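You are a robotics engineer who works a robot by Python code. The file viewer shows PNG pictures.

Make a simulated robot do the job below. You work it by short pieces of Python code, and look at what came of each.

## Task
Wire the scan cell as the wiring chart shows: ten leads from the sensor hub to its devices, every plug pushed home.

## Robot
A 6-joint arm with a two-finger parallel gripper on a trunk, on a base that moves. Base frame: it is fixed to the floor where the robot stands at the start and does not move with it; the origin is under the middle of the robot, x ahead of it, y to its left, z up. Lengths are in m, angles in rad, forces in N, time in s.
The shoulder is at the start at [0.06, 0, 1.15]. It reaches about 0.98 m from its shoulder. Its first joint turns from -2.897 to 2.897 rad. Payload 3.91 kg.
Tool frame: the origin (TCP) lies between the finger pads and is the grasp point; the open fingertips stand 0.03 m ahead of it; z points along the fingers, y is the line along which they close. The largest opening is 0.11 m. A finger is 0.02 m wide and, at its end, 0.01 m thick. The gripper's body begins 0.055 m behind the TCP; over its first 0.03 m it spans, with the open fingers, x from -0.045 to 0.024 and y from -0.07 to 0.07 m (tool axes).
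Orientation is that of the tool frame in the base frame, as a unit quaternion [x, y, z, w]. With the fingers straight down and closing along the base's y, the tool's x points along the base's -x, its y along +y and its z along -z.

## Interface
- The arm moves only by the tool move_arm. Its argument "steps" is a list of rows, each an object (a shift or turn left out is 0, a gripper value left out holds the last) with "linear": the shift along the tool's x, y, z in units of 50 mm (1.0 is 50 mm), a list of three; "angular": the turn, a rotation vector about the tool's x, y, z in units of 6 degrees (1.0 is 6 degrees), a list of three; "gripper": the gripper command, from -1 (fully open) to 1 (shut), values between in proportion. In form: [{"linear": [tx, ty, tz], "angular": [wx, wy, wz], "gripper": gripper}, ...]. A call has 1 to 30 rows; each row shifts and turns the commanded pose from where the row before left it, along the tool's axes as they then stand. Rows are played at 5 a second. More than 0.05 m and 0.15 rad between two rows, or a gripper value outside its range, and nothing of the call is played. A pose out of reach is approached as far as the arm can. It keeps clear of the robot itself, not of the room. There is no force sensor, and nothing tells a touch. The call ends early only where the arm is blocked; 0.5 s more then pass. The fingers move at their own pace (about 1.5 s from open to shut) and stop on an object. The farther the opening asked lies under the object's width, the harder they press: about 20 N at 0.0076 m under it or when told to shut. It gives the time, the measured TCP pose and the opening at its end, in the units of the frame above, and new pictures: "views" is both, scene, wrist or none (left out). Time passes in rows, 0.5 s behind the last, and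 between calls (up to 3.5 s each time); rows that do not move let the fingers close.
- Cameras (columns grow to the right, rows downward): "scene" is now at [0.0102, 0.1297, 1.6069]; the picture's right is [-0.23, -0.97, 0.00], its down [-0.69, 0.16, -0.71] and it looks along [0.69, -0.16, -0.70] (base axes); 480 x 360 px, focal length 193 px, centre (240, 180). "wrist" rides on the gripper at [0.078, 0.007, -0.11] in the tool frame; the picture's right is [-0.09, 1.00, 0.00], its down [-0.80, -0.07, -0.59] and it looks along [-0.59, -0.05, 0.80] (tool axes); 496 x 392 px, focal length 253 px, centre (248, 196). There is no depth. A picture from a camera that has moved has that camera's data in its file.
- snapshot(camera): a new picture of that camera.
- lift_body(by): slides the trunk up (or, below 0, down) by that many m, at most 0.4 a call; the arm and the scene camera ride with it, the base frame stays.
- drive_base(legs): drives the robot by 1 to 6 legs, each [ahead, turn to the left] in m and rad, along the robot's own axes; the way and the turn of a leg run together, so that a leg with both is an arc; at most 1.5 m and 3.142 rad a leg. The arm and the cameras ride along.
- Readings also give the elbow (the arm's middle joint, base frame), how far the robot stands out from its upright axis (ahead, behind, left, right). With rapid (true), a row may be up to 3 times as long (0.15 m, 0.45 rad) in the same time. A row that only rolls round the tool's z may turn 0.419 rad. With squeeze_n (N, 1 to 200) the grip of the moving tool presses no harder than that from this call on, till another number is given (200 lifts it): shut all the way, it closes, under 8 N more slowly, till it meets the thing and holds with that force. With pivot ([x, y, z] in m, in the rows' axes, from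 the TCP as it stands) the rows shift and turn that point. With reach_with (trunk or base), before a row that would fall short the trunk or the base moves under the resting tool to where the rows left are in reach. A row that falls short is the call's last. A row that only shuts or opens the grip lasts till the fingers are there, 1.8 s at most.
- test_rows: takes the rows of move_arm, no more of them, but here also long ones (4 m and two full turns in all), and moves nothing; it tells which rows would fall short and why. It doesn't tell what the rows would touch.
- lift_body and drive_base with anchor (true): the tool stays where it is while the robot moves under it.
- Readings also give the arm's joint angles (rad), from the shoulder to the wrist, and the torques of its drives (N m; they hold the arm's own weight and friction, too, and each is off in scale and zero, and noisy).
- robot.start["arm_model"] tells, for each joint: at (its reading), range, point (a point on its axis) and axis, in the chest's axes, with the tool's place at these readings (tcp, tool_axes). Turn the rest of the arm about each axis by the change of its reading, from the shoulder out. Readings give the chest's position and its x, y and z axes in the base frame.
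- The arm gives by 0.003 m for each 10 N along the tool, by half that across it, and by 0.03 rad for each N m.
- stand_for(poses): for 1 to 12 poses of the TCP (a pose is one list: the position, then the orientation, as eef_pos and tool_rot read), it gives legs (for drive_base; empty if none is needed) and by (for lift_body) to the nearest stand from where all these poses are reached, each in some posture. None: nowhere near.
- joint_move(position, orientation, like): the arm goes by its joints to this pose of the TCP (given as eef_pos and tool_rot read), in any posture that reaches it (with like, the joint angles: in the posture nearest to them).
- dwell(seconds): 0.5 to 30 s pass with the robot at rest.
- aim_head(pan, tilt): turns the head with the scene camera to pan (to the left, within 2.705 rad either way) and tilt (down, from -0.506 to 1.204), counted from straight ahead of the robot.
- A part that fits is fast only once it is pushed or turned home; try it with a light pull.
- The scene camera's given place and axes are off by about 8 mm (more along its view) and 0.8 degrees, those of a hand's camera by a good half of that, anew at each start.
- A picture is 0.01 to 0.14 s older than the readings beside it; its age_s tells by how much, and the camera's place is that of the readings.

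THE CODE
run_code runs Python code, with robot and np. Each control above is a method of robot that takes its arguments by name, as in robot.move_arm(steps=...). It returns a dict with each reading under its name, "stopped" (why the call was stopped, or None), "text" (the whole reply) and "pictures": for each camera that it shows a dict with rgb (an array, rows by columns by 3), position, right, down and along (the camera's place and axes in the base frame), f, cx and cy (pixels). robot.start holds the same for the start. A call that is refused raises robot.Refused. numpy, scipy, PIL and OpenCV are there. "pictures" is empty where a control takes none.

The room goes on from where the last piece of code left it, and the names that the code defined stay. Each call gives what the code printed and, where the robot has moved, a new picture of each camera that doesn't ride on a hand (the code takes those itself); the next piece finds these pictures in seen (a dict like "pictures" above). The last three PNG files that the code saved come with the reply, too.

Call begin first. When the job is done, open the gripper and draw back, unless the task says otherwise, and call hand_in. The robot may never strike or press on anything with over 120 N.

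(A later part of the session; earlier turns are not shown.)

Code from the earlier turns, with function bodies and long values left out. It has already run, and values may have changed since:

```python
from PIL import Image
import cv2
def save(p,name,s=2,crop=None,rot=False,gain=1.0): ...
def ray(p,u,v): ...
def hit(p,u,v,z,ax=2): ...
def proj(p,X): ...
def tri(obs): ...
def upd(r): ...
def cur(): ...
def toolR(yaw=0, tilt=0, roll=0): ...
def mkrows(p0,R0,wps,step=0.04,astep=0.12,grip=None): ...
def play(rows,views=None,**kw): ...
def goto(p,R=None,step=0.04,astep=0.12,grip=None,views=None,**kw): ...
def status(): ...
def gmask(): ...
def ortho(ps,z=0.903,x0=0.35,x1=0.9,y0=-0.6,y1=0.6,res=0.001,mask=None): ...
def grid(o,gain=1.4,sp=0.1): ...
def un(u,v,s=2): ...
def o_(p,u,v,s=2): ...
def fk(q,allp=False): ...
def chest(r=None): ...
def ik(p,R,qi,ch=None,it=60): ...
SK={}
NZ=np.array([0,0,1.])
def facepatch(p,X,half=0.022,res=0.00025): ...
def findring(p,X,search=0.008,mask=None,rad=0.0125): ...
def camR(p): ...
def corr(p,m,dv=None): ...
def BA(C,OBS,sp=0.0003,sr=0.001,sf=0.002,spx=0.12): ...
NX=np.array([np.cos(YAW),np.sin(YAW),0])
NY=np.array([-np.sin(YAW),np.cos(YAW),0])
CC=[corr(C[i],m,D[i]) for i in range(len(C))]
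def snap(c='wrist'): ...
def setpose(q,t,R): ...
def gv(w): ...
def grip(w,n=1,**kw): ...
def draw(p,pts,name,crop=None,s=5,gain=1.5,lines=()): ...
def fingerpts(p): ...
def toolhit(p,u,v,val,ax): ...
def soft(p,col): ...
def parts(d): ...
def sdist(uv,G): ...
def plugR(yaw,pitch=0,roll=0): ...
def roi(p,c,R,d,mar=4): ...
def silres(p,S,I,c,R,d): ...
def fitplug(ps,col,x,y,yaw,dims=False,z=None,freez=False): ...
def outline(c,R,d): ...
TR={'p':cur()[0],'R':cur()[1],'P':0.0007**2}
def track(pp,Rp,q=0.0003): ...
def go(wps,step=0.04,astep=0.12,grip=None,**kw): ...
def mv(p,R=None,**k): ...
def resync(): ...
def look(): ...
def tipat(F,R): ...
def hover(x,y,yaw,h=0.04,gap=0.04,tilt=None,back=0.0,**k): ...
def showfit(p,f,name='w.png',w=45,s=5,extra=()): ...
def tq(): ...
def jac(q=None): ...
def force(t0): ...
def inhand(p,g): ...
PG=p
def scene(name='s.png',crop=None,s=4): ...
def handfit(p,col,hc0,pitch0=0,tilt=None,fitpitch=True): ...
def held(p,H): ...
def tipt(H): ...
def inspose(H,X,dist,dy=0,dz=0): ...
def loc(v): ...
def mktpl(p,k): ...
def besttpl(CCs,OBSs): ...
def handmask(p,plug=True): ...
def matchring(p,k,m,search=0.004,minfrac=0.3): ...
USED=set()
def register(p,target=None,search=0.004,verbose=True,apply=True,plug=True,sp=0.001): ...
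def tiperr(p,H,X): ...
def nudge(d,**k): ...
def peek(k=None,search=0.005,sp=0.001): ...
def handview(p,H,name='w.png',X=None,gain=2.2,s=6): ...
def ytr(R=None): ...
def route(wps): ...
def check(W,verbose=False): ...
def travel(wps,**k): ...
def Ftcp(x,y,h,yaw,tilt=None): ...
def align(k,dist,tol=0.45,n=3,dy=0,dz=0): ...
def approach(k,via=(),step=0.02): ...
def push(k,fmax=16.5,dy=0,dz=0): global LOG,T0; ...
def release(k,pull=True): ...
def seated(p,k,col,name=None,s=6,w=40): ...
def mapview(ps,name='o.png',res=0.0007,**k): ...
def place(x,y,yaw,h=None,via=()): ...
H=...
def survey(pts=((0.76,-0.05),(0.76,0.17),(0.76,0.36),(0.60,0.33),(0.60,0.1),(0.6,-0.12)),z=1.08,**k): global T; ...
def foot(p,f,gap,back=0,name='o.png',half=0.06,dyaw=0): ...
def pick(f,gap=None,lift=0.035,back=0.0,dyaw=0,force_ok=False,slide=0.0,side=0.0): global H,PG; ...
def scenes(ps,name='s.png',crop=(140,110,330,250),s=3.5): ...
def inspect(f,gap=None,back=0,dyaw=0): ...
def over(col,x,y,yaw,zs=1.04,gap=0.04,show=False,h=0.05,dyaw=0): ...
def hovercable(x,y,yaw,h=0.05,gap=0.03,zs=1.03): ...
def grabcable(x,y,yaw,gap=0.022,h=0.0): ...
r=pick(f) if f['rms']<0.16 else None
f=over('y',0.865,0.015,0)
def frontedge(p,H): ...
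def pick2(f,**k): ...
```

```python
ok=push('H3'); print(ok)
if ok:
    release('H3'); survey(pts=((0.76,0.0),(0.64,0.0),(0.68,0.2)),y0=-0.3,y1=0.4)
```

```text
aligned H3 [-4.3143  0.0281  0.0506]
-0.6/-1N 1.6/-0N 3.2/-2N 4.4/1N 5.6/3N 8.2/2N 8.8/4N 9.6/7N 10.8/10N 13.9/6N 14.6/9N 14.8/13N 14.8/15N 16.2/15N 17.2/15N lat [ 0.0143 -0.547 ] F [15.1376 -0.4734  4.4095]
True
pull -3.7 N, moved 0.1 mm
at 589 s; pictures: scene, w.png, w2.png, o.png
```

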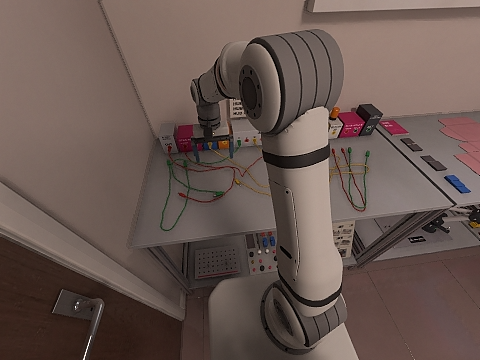

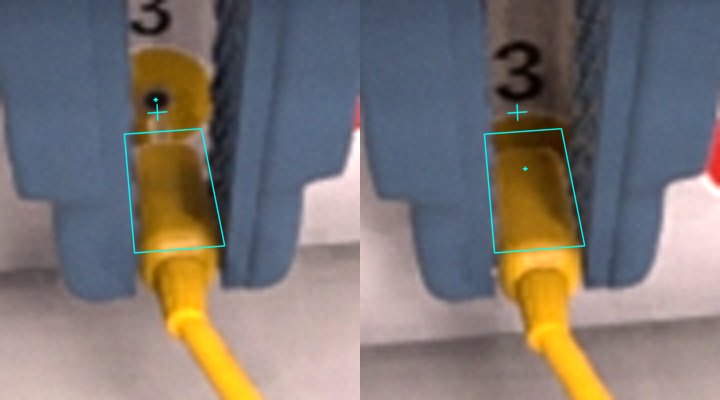

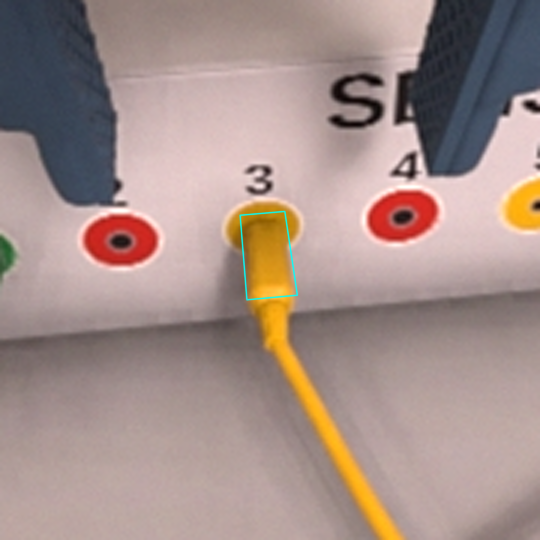

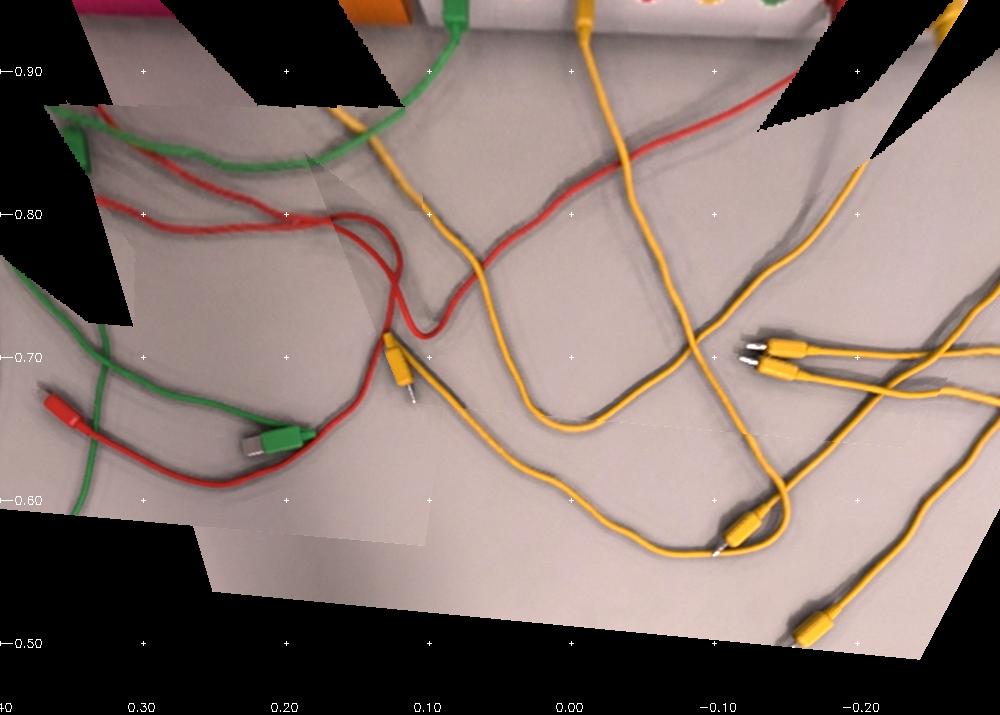

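```python
p=hovercable(0.645,0.056,45)
```

```text
at 592 s; pictures: scene, o.png
```

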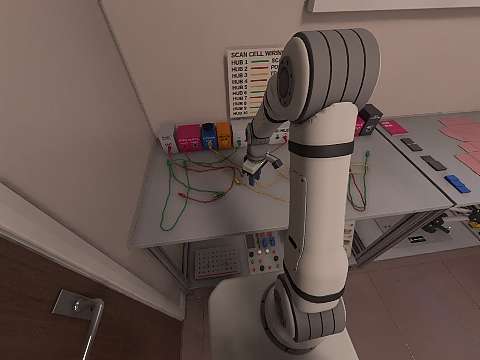

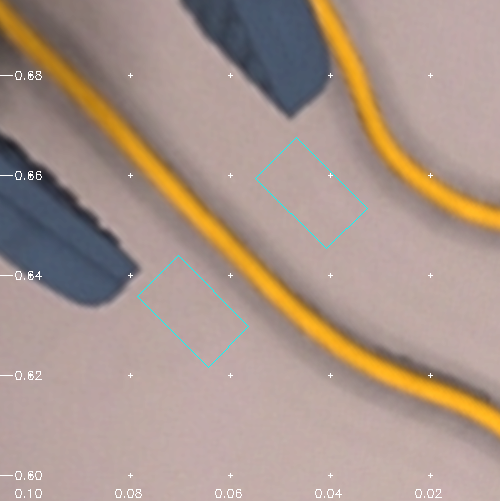

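```python
def dropcable(up=0.07):
    grip(0.025,n=2); mv(TR['p']+[0,0,up],step=0.02)
def localmap(x,y,half=0.11,res=0.0004):
    travel([([x+0.02,y,1.03],0,-12)],grip=0.11); p=look(); mapview([p],res=res,x0=x-half,x1=x+half,y0=y-1.3*half,y1=y+1.3*half); return p
if grabcable(0.643,0.057,45):
    travel([(Ftcp(0.62,0.05,0.015,35,0),35,0),(Ftcp(0.525,0.06,0.008,5,0),5,0)],step=0.01); dropcable()
    p=localmap(0.62,0.08)
```

```text
cable gap 0.0032 Fz 2.6
at 602 s; pictures: scene, o.png
```

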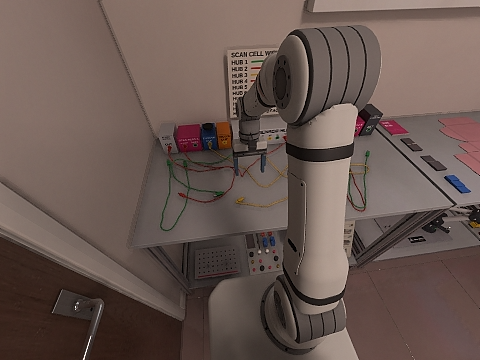

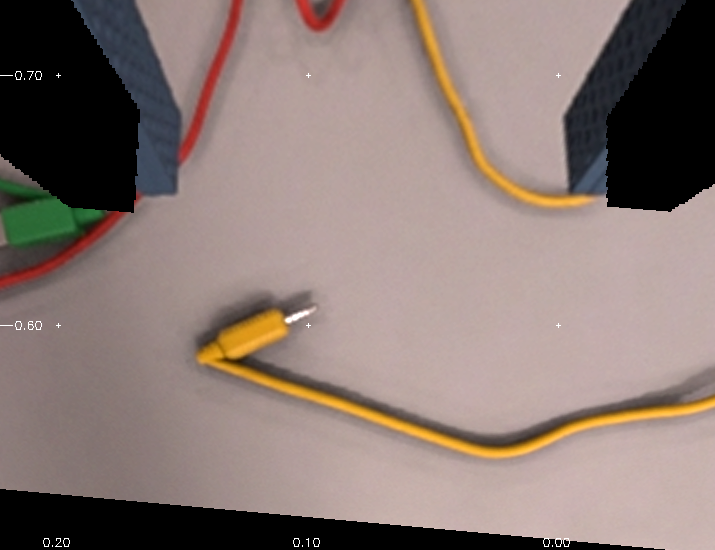

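```python
f=over('y',0.597,0.122,-65); inspect(f,gap=0.018)
```

```text
fit [0.5973 0.1236 0.8857] yaw -64.9 rms 0.19 q [-0.393, 0.309, 0.0, 2.257, -0.611, 0.648, 2.016]
at 606 s; pictures: scene, o.png
```

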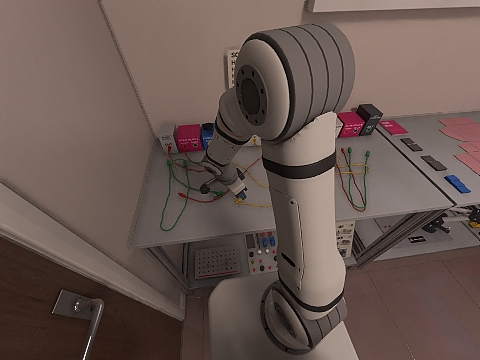

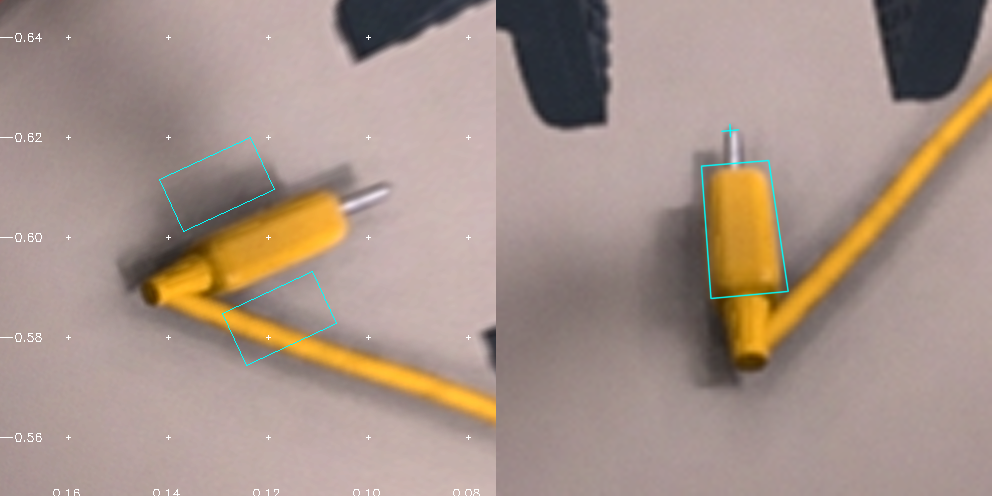

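```python
r=pick(f,gap=0.02,back=0.015,lift=0.02)
if r:
    Image.open('w.png').save('w0.png')
    place(0.572,0.175,85,via=[(Ftcp(0.60,0.14,0.04,10),10,20)],h=0.005)
    f=over('y',0.571,0.163,85); inspect(f)
```

```text
grasp h 0.0036 s -0.0149 gap 0.0112 Fz -0.2
fit [0.5729 0.1628 0.8857] yaw 103.4 rms 0.08 q [-0.099, 0.26, 0.0, 2.334, 0.665, 0.585, -1.965]
at 620 s; pictures: scene, w.png, w0.png, o.png
```

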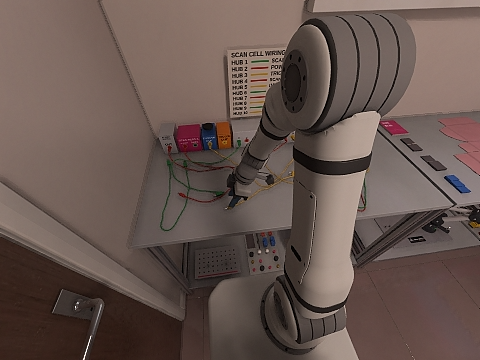

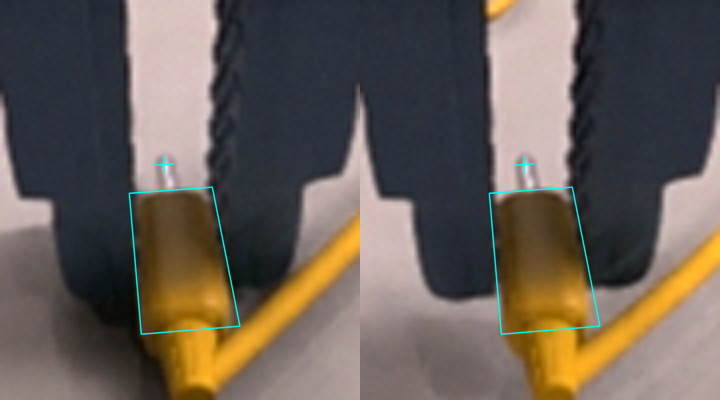

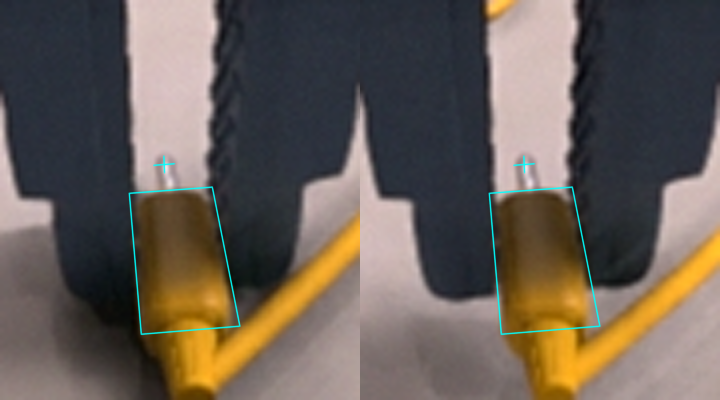

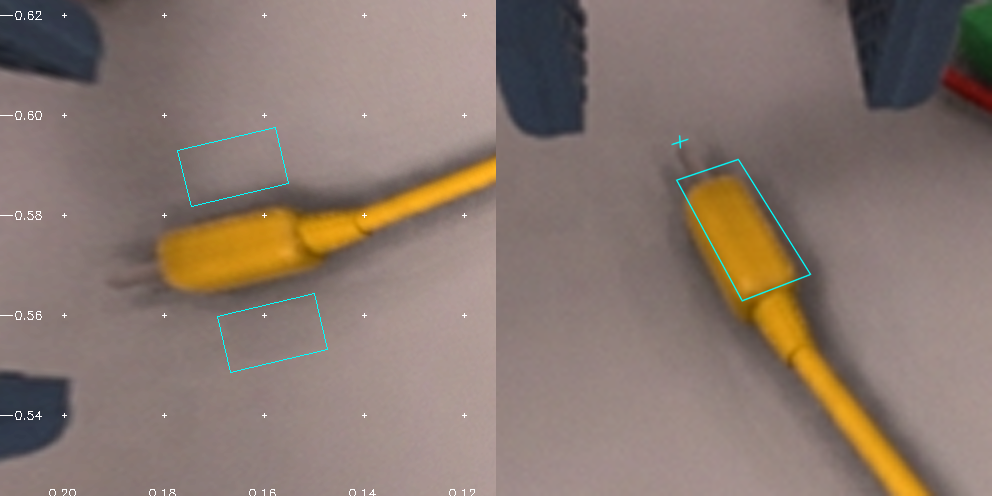

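```python
f=over('y',*f['c'][:2],f['yaw'])
if pick2(f): p=approach('Trig',via=[([0.62,0.15,1.05],60,20),([0.82,0.145,1.10],-2,20)])
```

```text
fit [0.573  0.1627 0.8857] yaw 103.4 rms 0.07 q [-0.101, 0.311, 0.0, 2.246, 0.539, 0.712, -2.161]
grasp h 0.0030 s -0.0002 gap 0.0110 Fz -0.1
front edge 11.2 -> 11.0
aligned Trig [-13.4097  -0.209   -0.7284]
at 635 s; pictures: scene, w.png
```

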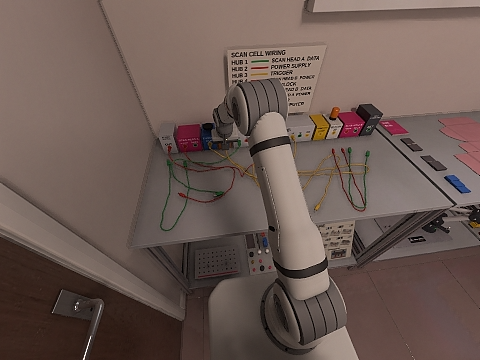

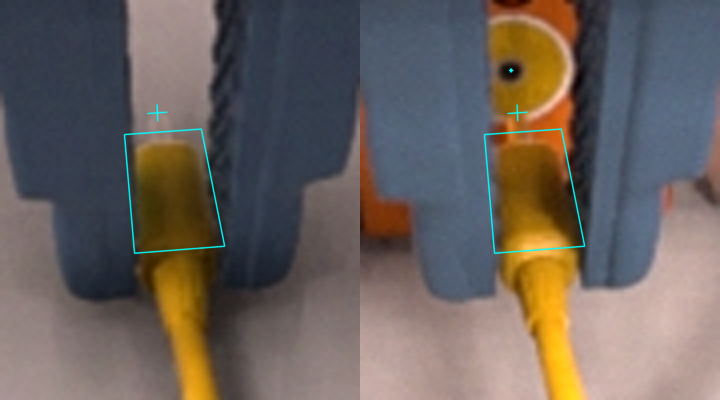

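```python
def addlabels(keys,CCs):
    for k in keys:
        X=SK[k]+NZ*(0.026 if k[0]!='H' else 0.022);c=[]
        for i,p in enumerate(CCs):
            q=dict(p);q.setdefault('gap',0.11)
            uv=proj(p,X+np.array([NY*a+NZ*b for a in(-.015,.015) for b in(-.015,.015)]))
            if uv.min()<2 or uv[:,0].max()>494 or uv[:,1].max()>390: continue
            m=handmask(q,False)
            if m[uv[:,1].astype(int),uv[:,0].astype(int)].any(): continue
            d=X-p['position'];L=np.linalg.norm(d);el=np.degrees(np.arctan2(-d[2],d@NX))
            c.append((L/(d@NX/L)+abs(el-28)*0.004,i))
        if c: SK['L'+k]=X;mktpl(CCs[min(c)[1]],'L'+k)
        else: print('no view of',k)
addlabels(['Sup','Apow','Adat','Enc','Trig']+['H%d'%i for i in (1,3,5,7,8,10)],CC)
p=register(snap(),'Trig',apply=False); print(tiperr(p,H,SK['Trig']))
```

```text
reg [ 1.23 -0.48 -0.64 -0.72  0.21 -1.93] H2:0.96(0.0,0.0) H4:0.91(0.0,-0.0) Trig:0.92(0.1,-0.2) Adat:0.90(-0.0,0.1) LAdat:0.95(-0.0,0.0) LH1:0.94(-0.0,0.1) LH3:0.91(-0.1,0.0)
[-13.4189  -0.2695  -0.6842]
at 635 s; pictures: none, as the robot has not moved
```

```python
ok=push('Trig'); print(ok)
if ok:
    release('Trig'); survey(pts=((0.76,0.1),(0.76,0.34),(0.62,0.32),(0.62,0.05)),y0=-0.2,y1=0.52)
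```

```text
aligned Trig [-4.8555 -0.1989  0.0768]
-2.1/1N 0.9/-1N 2.2/1N 3.7/2N 5.2/4N 6.8/3N 8.5/5N 9.5/6N 10.8/8N 13.7/8N 14.5/9N 14.9/13N 14.9/15N 15.1/18N lat [ 0.1422 -0.3624] F [17.6488 -0.8232  1.9837]
True
pull -5.7 N, moved 0.3 mm
at 656 s; pictures: scene, w.png, w2.png, o.png
```

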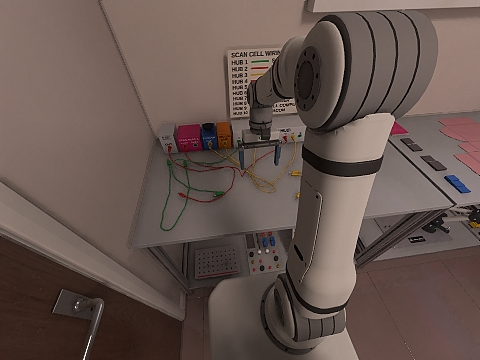

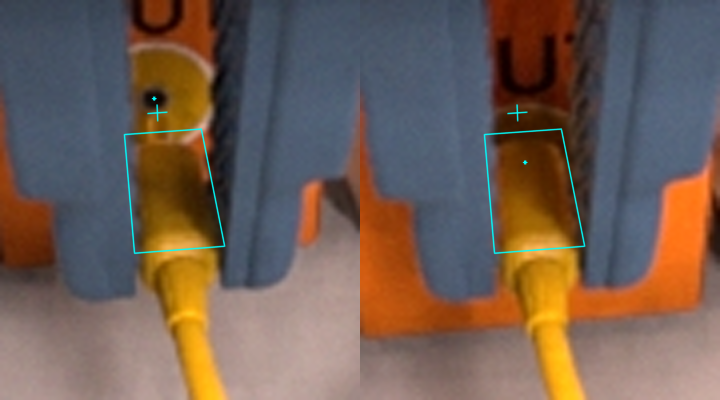

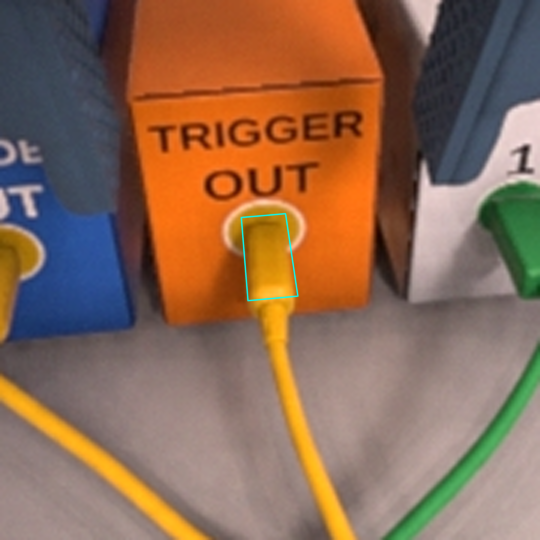

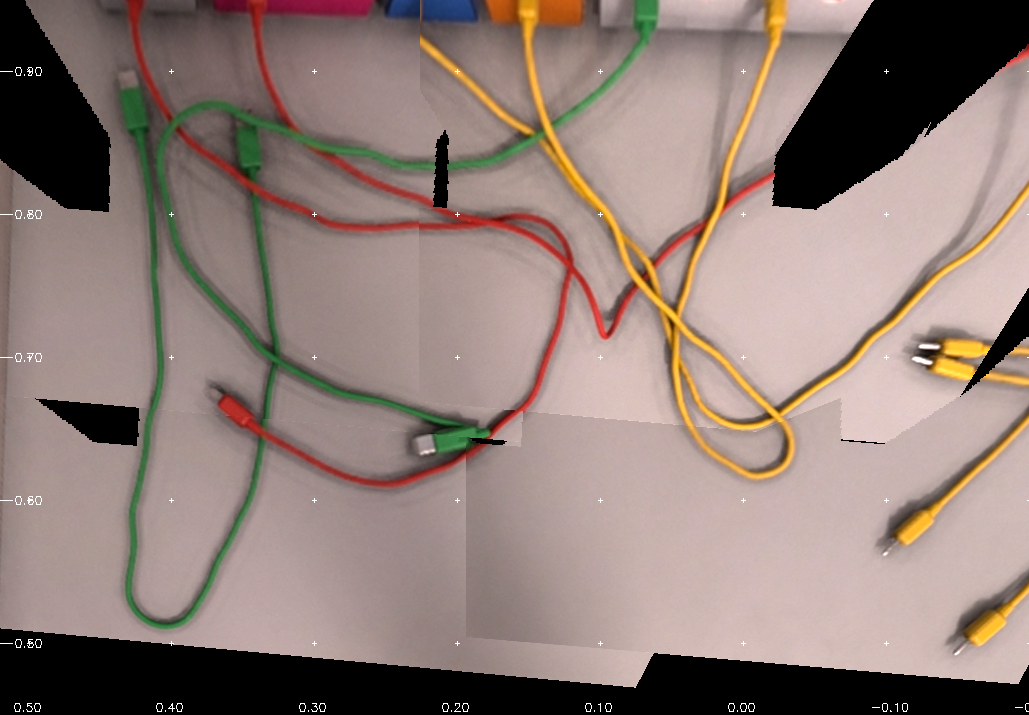

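```python
def release(k,pull=True):
    X=SK[k];p=peek();e0=tiperr(p,H,X)[0];F=loc(force(T0))
    nudge([-0.30*F[0],0,0])
    for i in range(7):
        F=loc(force(T0))
        if F[0]<-1.8: break
        nudge([-1.0,0,0])
    e1=tiperr(peek(),H,X)[0];print('pull %.1f N, moved %.1f mm'%(F[0],e1-e0))
    nudge([1.2,0,0]);grip(H['d']['W']+0.008,n=2);resync()
    go([(TR['p']-NX*0.003+NZ*0.025,None),(TR['p']-NX*0.02+NZ*0.06,None)],step=0.015)
    grip(0.06,n=1);USED.add(k);p=register(look(),plug=False,verbose=False)
    a=seated(p,k,H['col'],None,s=3,w=66);b=np.array(Image.open('w.png'));Image.fromarray(np.hstack([b[:396],a])).save('w.png');return p
f=over('r',0.665,0.355,42); inspect(f)
```

```text
fit [0.6614 0.3554 0.8854] yaw 50.8 rms 0.07 q [-0.567, 0.461, 0.0, 1.988, 0.178, 0.36, -0.333]
at 658 s; pictures: scene, o.png
```

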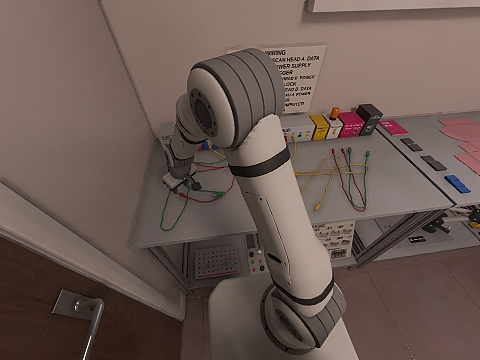

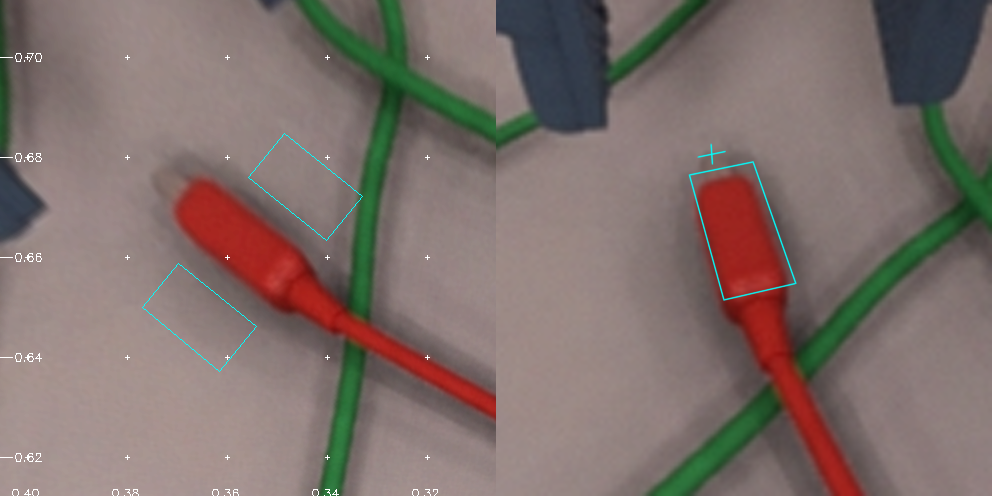

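```python
if pick2(f,gap=0.019,back=0.001): p=approach('H2',via=[([0.62,0.28,1.08],40,20),([0.64,0.03,1.12],10,20),([0.80,0.02,1.08],-2,20)])
```

```text
grasp h 0.0039 s -0.0013 gap 0.0109 Fz -4.7
front edge 11.8 -> 12.0
aligned H2 [-14.0642   0.0176   0.3332]
at 675 s; pictures: scene, w.png
```

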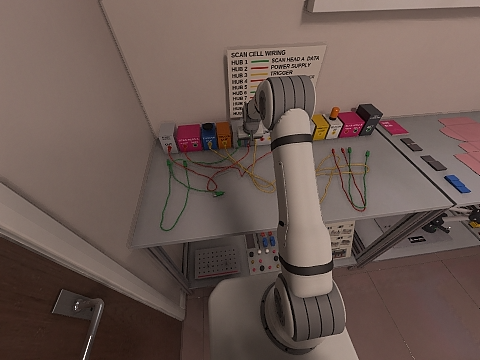

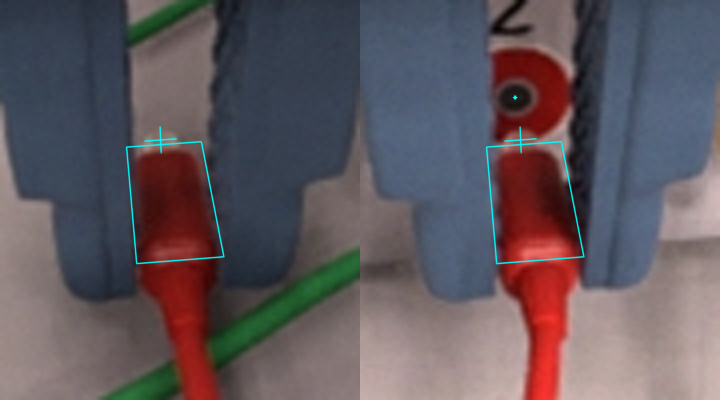

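```python
ok=push('H2'); print(ok)
if ok:
    release('H2'); survey(pts=((0.76,0.1),(0.76,0.34),(0.62,0.27)),y0=-0.1,y1=0.52)
```

```text
aligned H2 [-3.6026 -0.0622  0.4469]
-0.5/1N 0.4/3N 1.6/4N 2.9/5N 3.8/8N 4.6/10N 7.9/7N 8.6/11N 8.6/16N 8.6/16N 9.3/17N lat [-0.0743 -0.5508] F [16.7801 -0.3927  1.4469]
True
pull -2.8 N, moved 0.5 mm
at 693 s; pictures: scene, w.png, o.png
```

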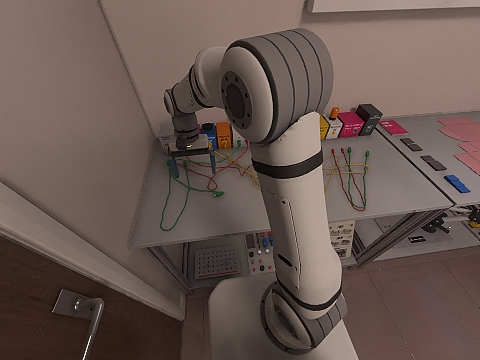

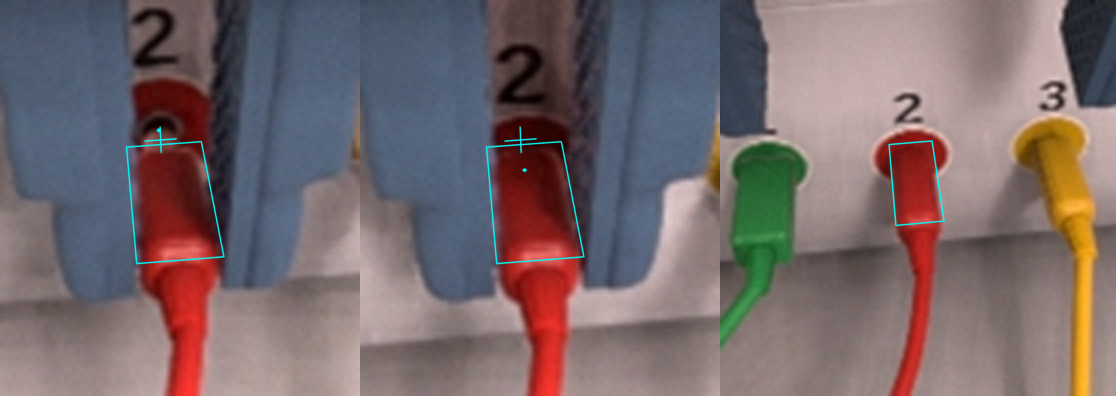

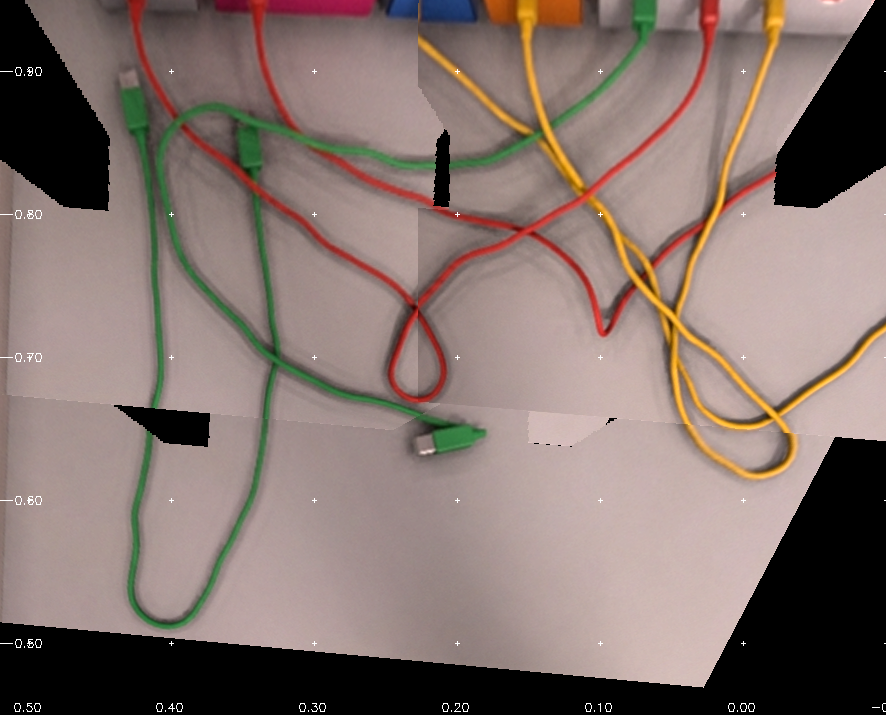

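```python
f=over('g',0.642,0.204,100); inspect(f,gap=0.02,back=0.026)
```

```text
fit [0.644  0.2031 0.8857] yaw 102.4 rms 0.17 q [-0.173, 0.433, 0.0, 2.033, 0.529, 0.756, -1.995]
at 697 s; pictures: scene, o.png
```

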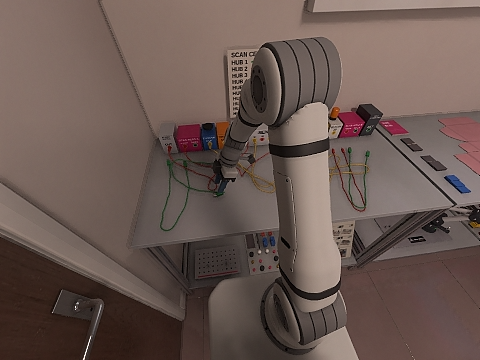

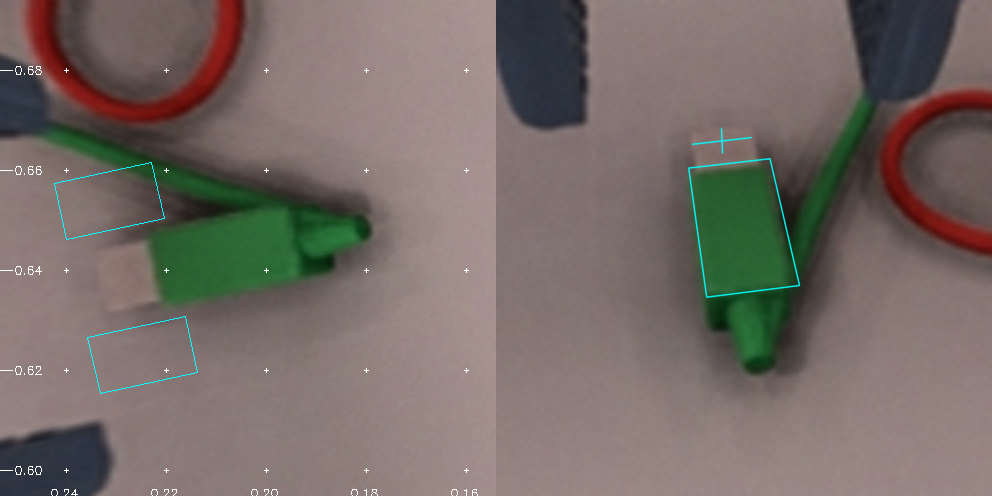

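```python
r=pick(f,gap=0.021,back=0.026,slide=0.012,lift=0.006)
if r:
    piv=f['c']-f['R'].apply([0.026,0,0])
    w=[]
    for ya in (120,145,168):
        c=piv+[-0.015,0,0]+plugR(ya).apply([0.052,0,0]); w.append((Ftcp(c[0],c[1],0.009,ya),ya,20))
    travel(w,step=0.01); mv(Ftcp(c[0],c[1],0.0038,ya),step=0.004); grip(0.024,n=2); mv(TR['p']+[0,0,0.045],step=0.015)
    c=piv+[-0.015,0,0]+plugR(ya).apply([0.026,0,0])
    f=over('g',c[0],c[1],ya); inspect(f)
```

```text
grasp h 0.0035 s -0.0266 gap 0.0109 Fz -1.6
fit [0.6139 0.1829 0.8857] yaw 168.8 rms 0.11 q [-0.246, 0.506, 0.0, 1.901, 0.168, 1.061, -2.805]
at 710 s; pictures: scene, w.png, o.png
```

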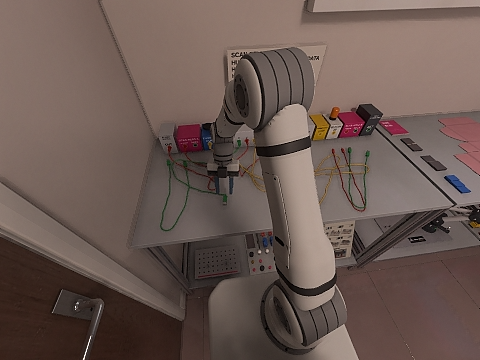

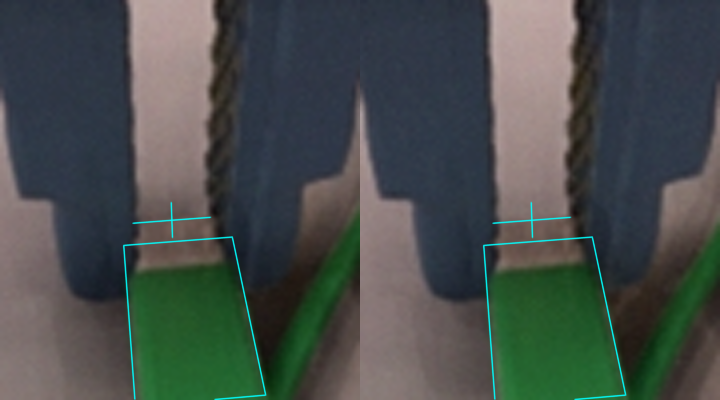

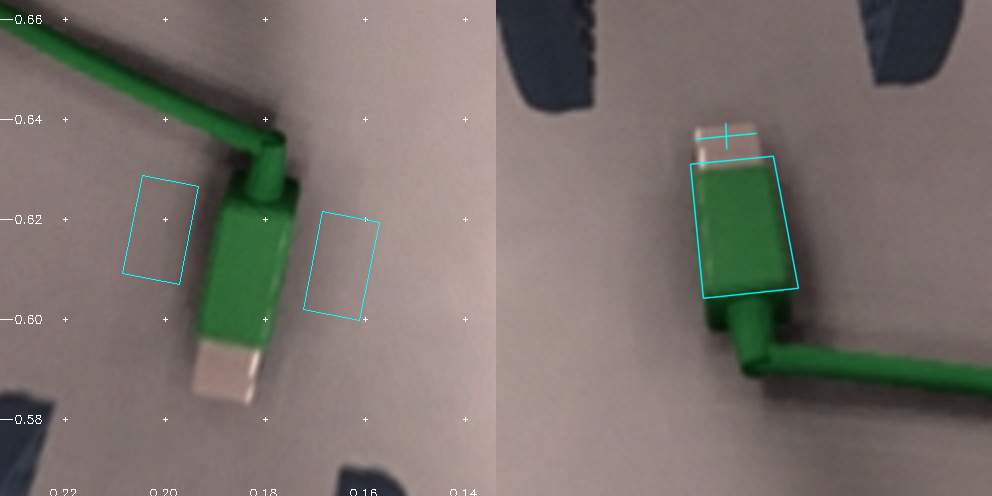

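```python
if pick2(f):
    travel([([0.62,0.19,1.10],160,20),([0.68,0.21,1.27],140,20),([0.68,0.21,1.28],0,20)],step=0.02); a=snap('scene')
    p=approach('Adat',via=[([0.80,0.26,1.15],-2,20)]); scenes([a,snap('scene')],crop=(130,90,290,240),s=3.5)
```

```text
grasp h 0.0031 s 0.0003 gap 0.0139 Fz 1.8
front edge 13.2 -> 13.2
aligned Adat [-12.6949  -0.3934  -0.3858]
at 733 s; pictures: scene, w.png, s.png
```

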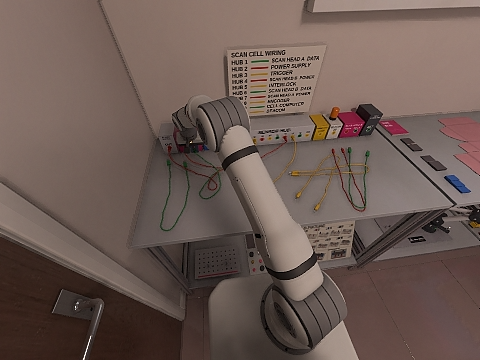

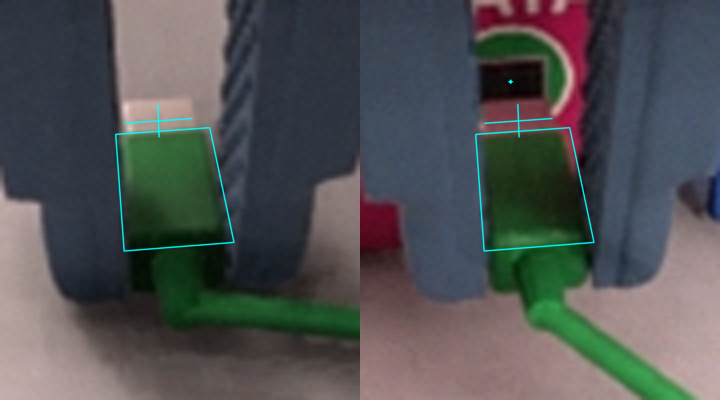

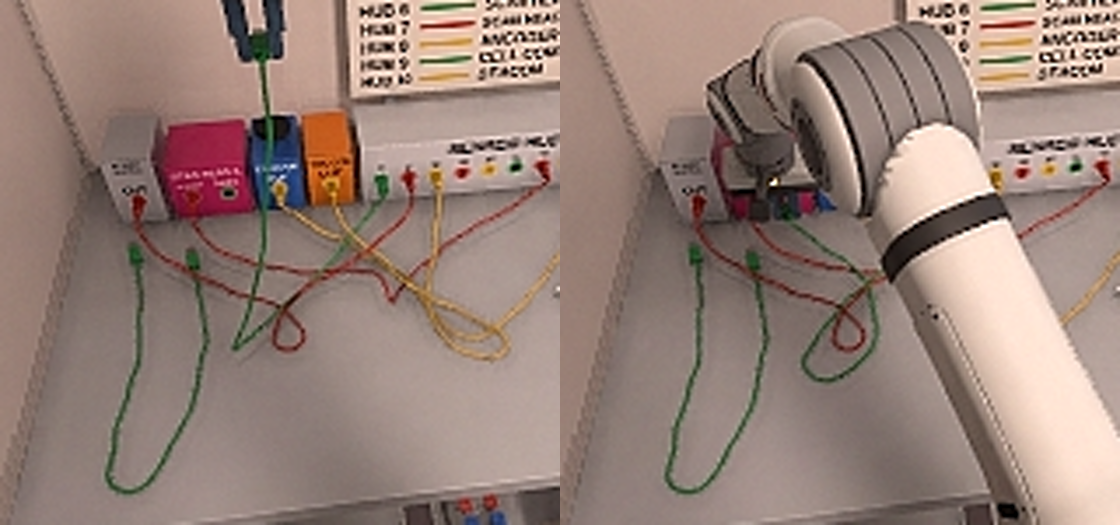

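```python
ok=push('Adat'); print(ok)
if ok: release('Adat')
```

```text
aligned Adat [-5.6912  0.2628 -0.297 ]
-1.7/-0N -0.4/3N 1.1/2N 2.6/3N 4.1/5N 5.0/7N 6.0/10N 9.0/8N 10.3/8N 10.4/13N 10.4/16N 11.0/18N lat [ 0.253  -0.3163] F [17.5122 -0.6227  2.565 ]
True
pull -3.4 N, moved 0.2 mm
at 745 s; pictures: scene, w.png
```

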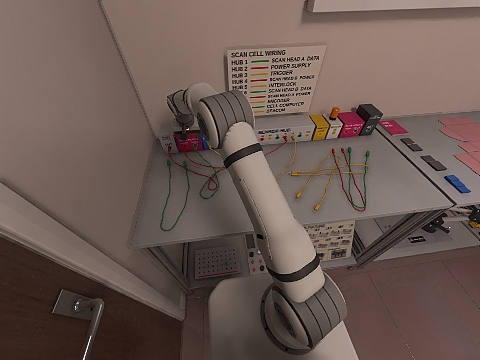

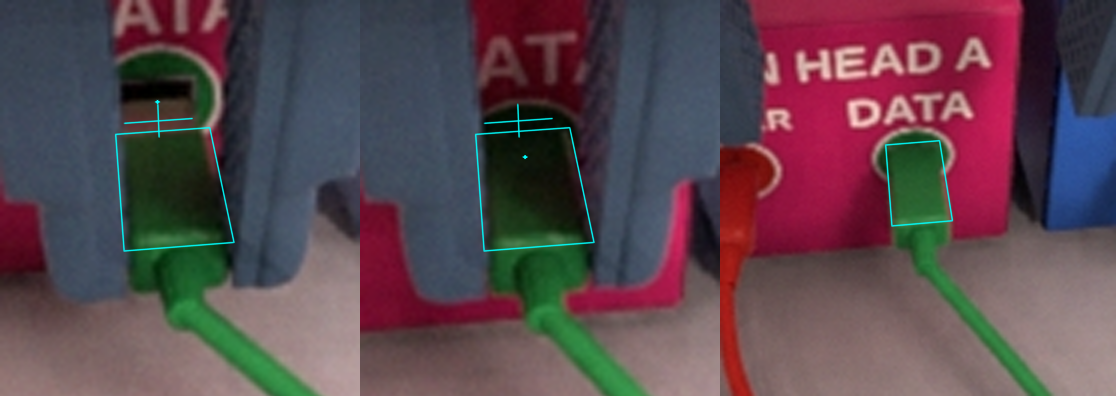

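```python
travel([([0.80,0.30,1.06],0,15)]); p=hovercable(0.513,0.40,90)
```

```text
at 750 s; pictures: scene, o.png
```

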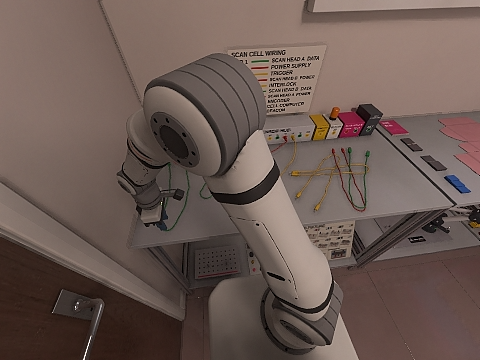

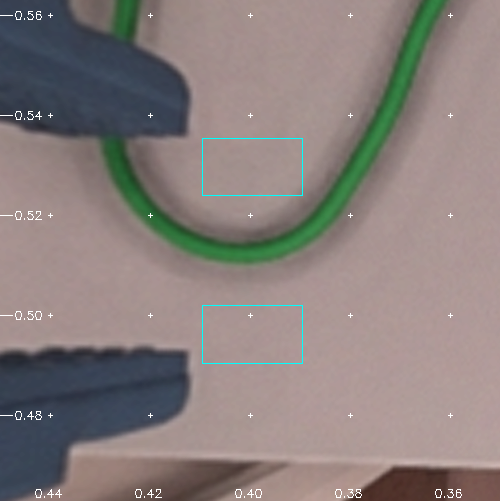

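```python
if grabcable(0.5145,0.401,90,gap=0.018):
    travel([(Ftcp(0.47,0.38,0.04,90,0),90,0),(Ftcp(0.47,0.37,0.22,90,0),90,0)],step=0.012); a=snap('scene')
    travel([(Ftcp(0.53,0.33,0.44,100,0),100,0)],step=0.012); b=snap('scene')
    scenes([a,b],crop=(120,110,280,260),s=4)
```

```text
cable gap 0.0038 Fz -0.2
at 765 s; pictures: scene, s.png
```

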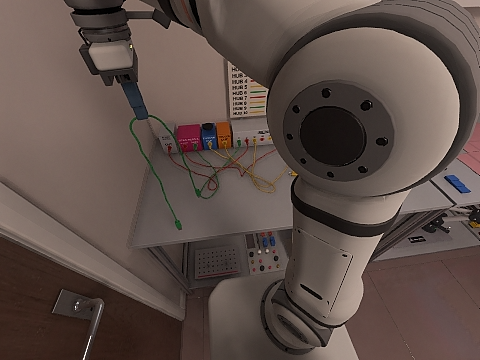

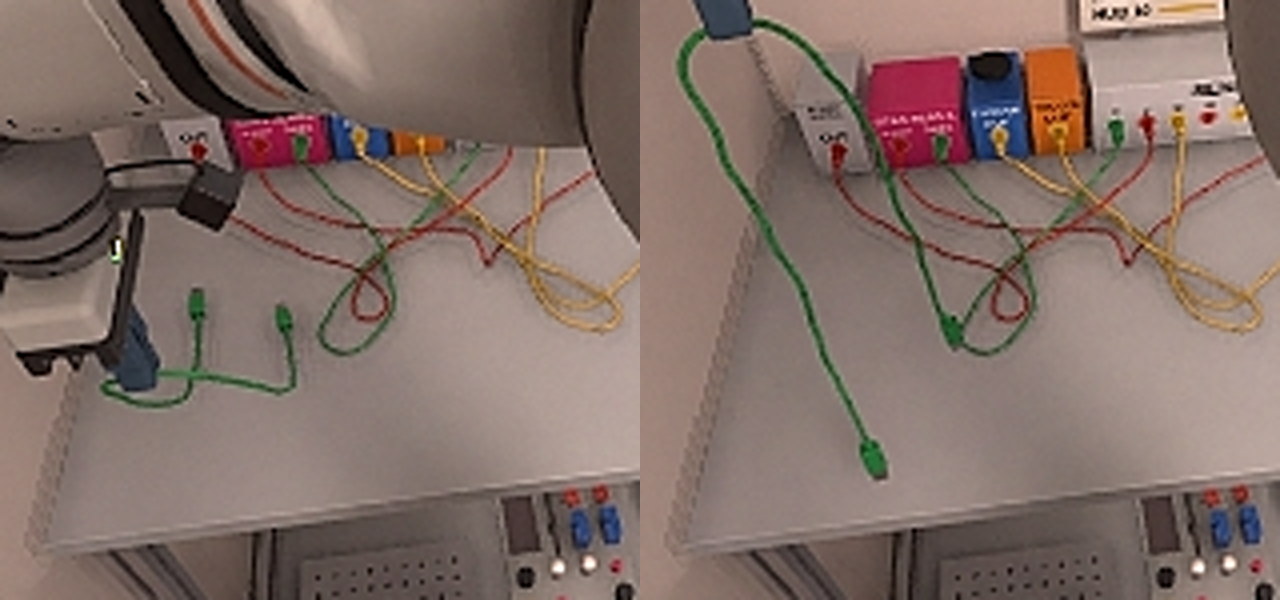

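```python
travel([(Ftcp(0.55,0.33,0.44,150,0),150,0)],astep=0.06); upd(robot.dwell(seconds=3))
travel([(Ftcp(0.55,0.30,0.35,150,0),150,0),(Ftcp(0.545,0.12,0.2,150,0),150,0),(Ftcp(0.54,-0.06,0.05,145,0),145,0),(Ftcp(0.54,-0.075,0.012,145,0),145,0)],step=0.012)
dropcable()
survey(pts=((0.6,0.25),(0.6,0.0),(0.62,-0.3),(0.76,-0.32)),y0=-0.62,y1=0.45,res=0.0008)
```

```text
at 800 s; pictures: scene, o.png
```

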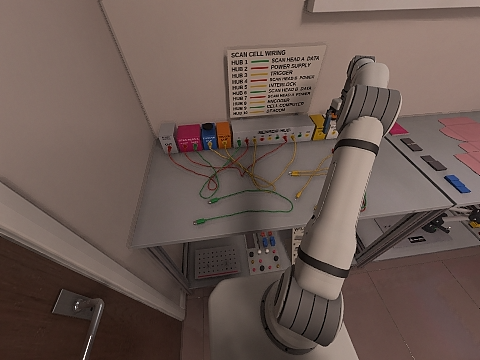

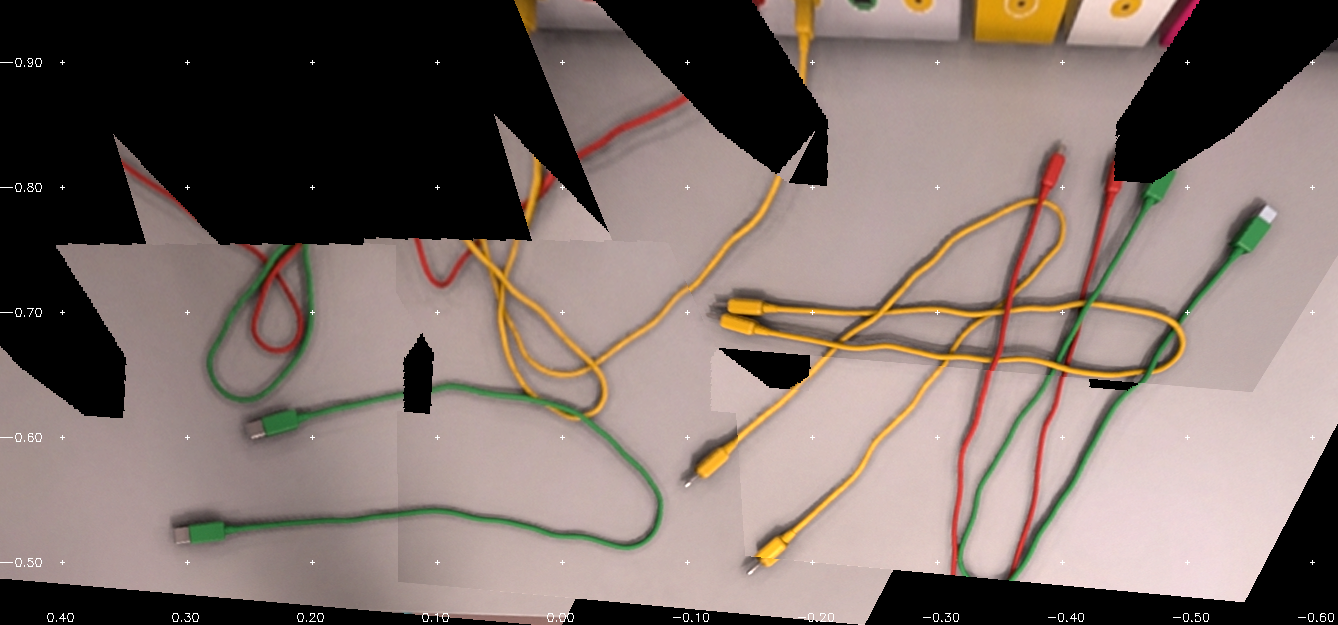

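```python
def zoomsock(p,k,w=26,s=6):
    u,v=proj(p,SK[k]-NX*0.012).astype(int);u=int(np.clip(u,w,496-w));v=int(np.clip(v,w,392-w))
    im=draw(p,[],None,crop=(u-w,v-w,u+w,v+w),s=s,gain=1.9).copy();cv2.putText(im,k,(4,16),0,0.55,(255,255,255),2);return im
ims=[]
travel([([0.76,-0.1,1.10],30,10)],grip=0.11)
for ks,pos,ya in ((['H3','H2','H1'],[0.88,0.03,1.04],75),(['Trig','Enc'],[0.885,0.18,1.04],75),(['Adat','Apow'],[0.885,0.31,1.04],70),(['Sup'],[0.88,0.385,1.04],55)):
    travel([(pos,ya,8)]);p=look();ims+=[zoomsock(p,k) for k in ks]
Image.fromarray(np.vstack([np.hstack(ims[:4]),np.hstack(ims[4:])])).save('w.png')
travel([([0.7,0.25,1.12],10,10),([0.55,-0.05,1.2],0,0)])
```

```text
at 811 s; pictures: scene, w.png
```

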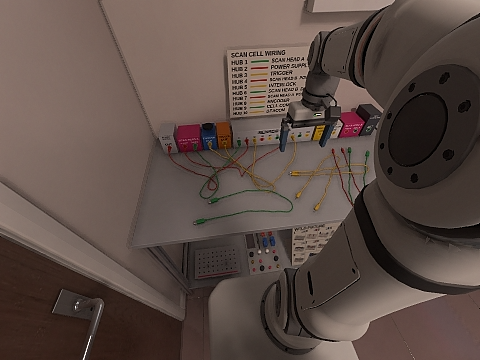

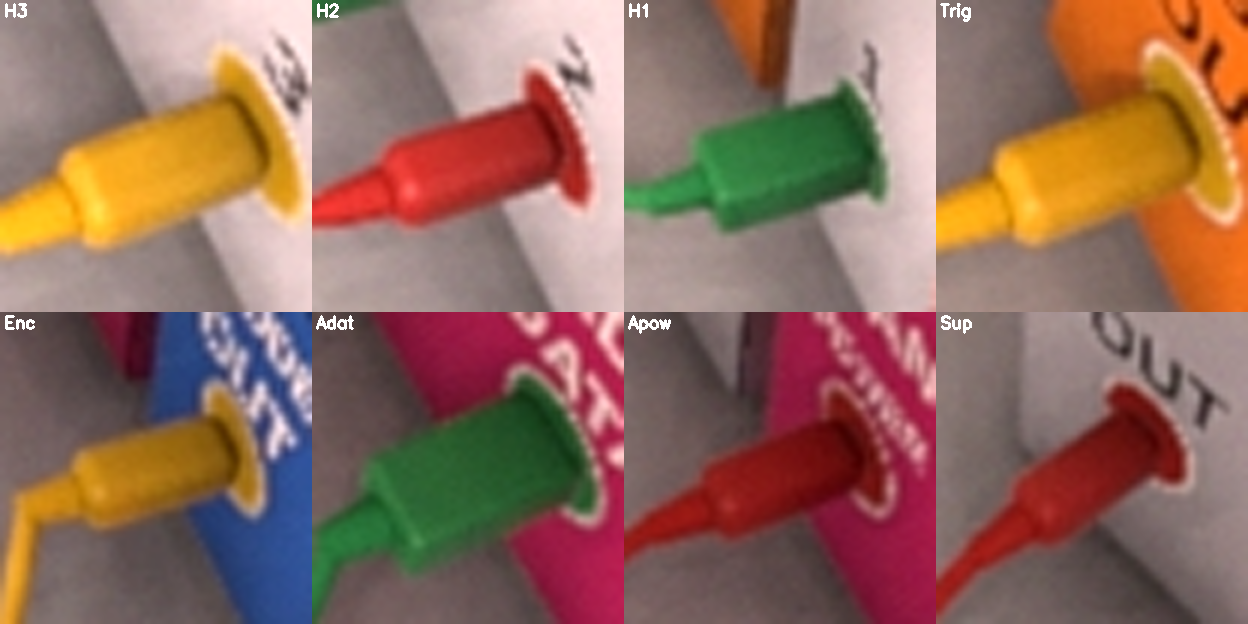

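```python
travel([([0.50,0.05,1.2],0,0)])
r=upd(robot.drive_base(legs=[[-0.14,0],[0,-1.5708],[0.31,0],[0,1.558]])); print(r['stopped'],r['robot x, y, heading'],r['chest position'])
x=r['chest position'][0]
r=upd(robot.drive_base(legs=[[0.128-x,0]])); print(r['stopped'],r['robot x, y, heading'],r['chest position'],r['chest axes'][0])
r=upd(robot.aim_head(pan=-0.2,tilt=0.85)); resync(); status()
```

```text
None [-0.0046, -0.2463, -0.036] [-0.004, -0.2447, 1.0704]
None [0.128, -0.2489, -0.037] [0.1295, -0.2528, 1.0694] [0.9993, -0.0387, 0.0002]
t 826.9 pos [ 0.4898 -0.2608  1.2009] z [-0.006   0.0021 -1.    ] -x [ 0.9996 -0.026  -0.006 ] gap 0.1099 q [-0.009, -0.255, 0.0, 2.093, 0.002, 1.311, -0.003]
at 827 s; pictures: scene
```

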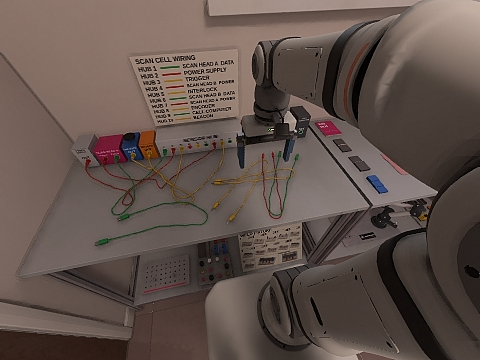

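```python
C2=[]
for pos,ya,ti in [([0.82,-0.10,1.0],0,22),([0.83,-0.22,0.99],0,22),([0.80,-0.30,1.01],-20,25),([0.83,-0.36,0.98],0,25),([0.83,-0.435,0.98],0,25),([0.81,-0.42,1.01],25,20),([0.83,-0.535,0.98],0,25),([0.81,-0.52,1.01],-25,25),([0.82,-0.62,0.98],-5,27),([0.80,-0.58,1.02],10,25),([0.72,-0.45,1.06],0,25)]:
    travel([(pos,ya,ti)],grip=0.11); C2.append(look())
    if len(C2)<=2: register(C2[-1],plug=False,apply=False,search=0.008,sp=0.005)
save(C2[6],'w.png',2,rot=True,crop=(0,0,496,260),gain=1.3); save(C2[8],'w2.png',2,rot=True,crop=(0,0,496,260),gain=1.3)
```

```text
reg [ 0.68 -0.34 -2.35 -0.57  0.12  0.71] H5:0.95(-0.0,-0.0) H4:0.96(0.1,0.0) H6:0.93(-0.1,-0.0) LH5:0.92(-0.0,0.0) LH7:0.90(0.0,-0.0) LH10:0.91(0.0,0.1)
 reg [ 0.23 -0.6   0.68  2.04  0.13  0.15] H4:0.95(0.1,0.0) H9:0.93(-0.1,-0.1) LH3:0.87(0.0,0.0) LH7:0.93(-0.1,0.0) LH8:0.96(-0.0,-0.0) LH10:0.82(0.2,0.1)
at 841 s; pictures: scene, w.png, w2.png
```

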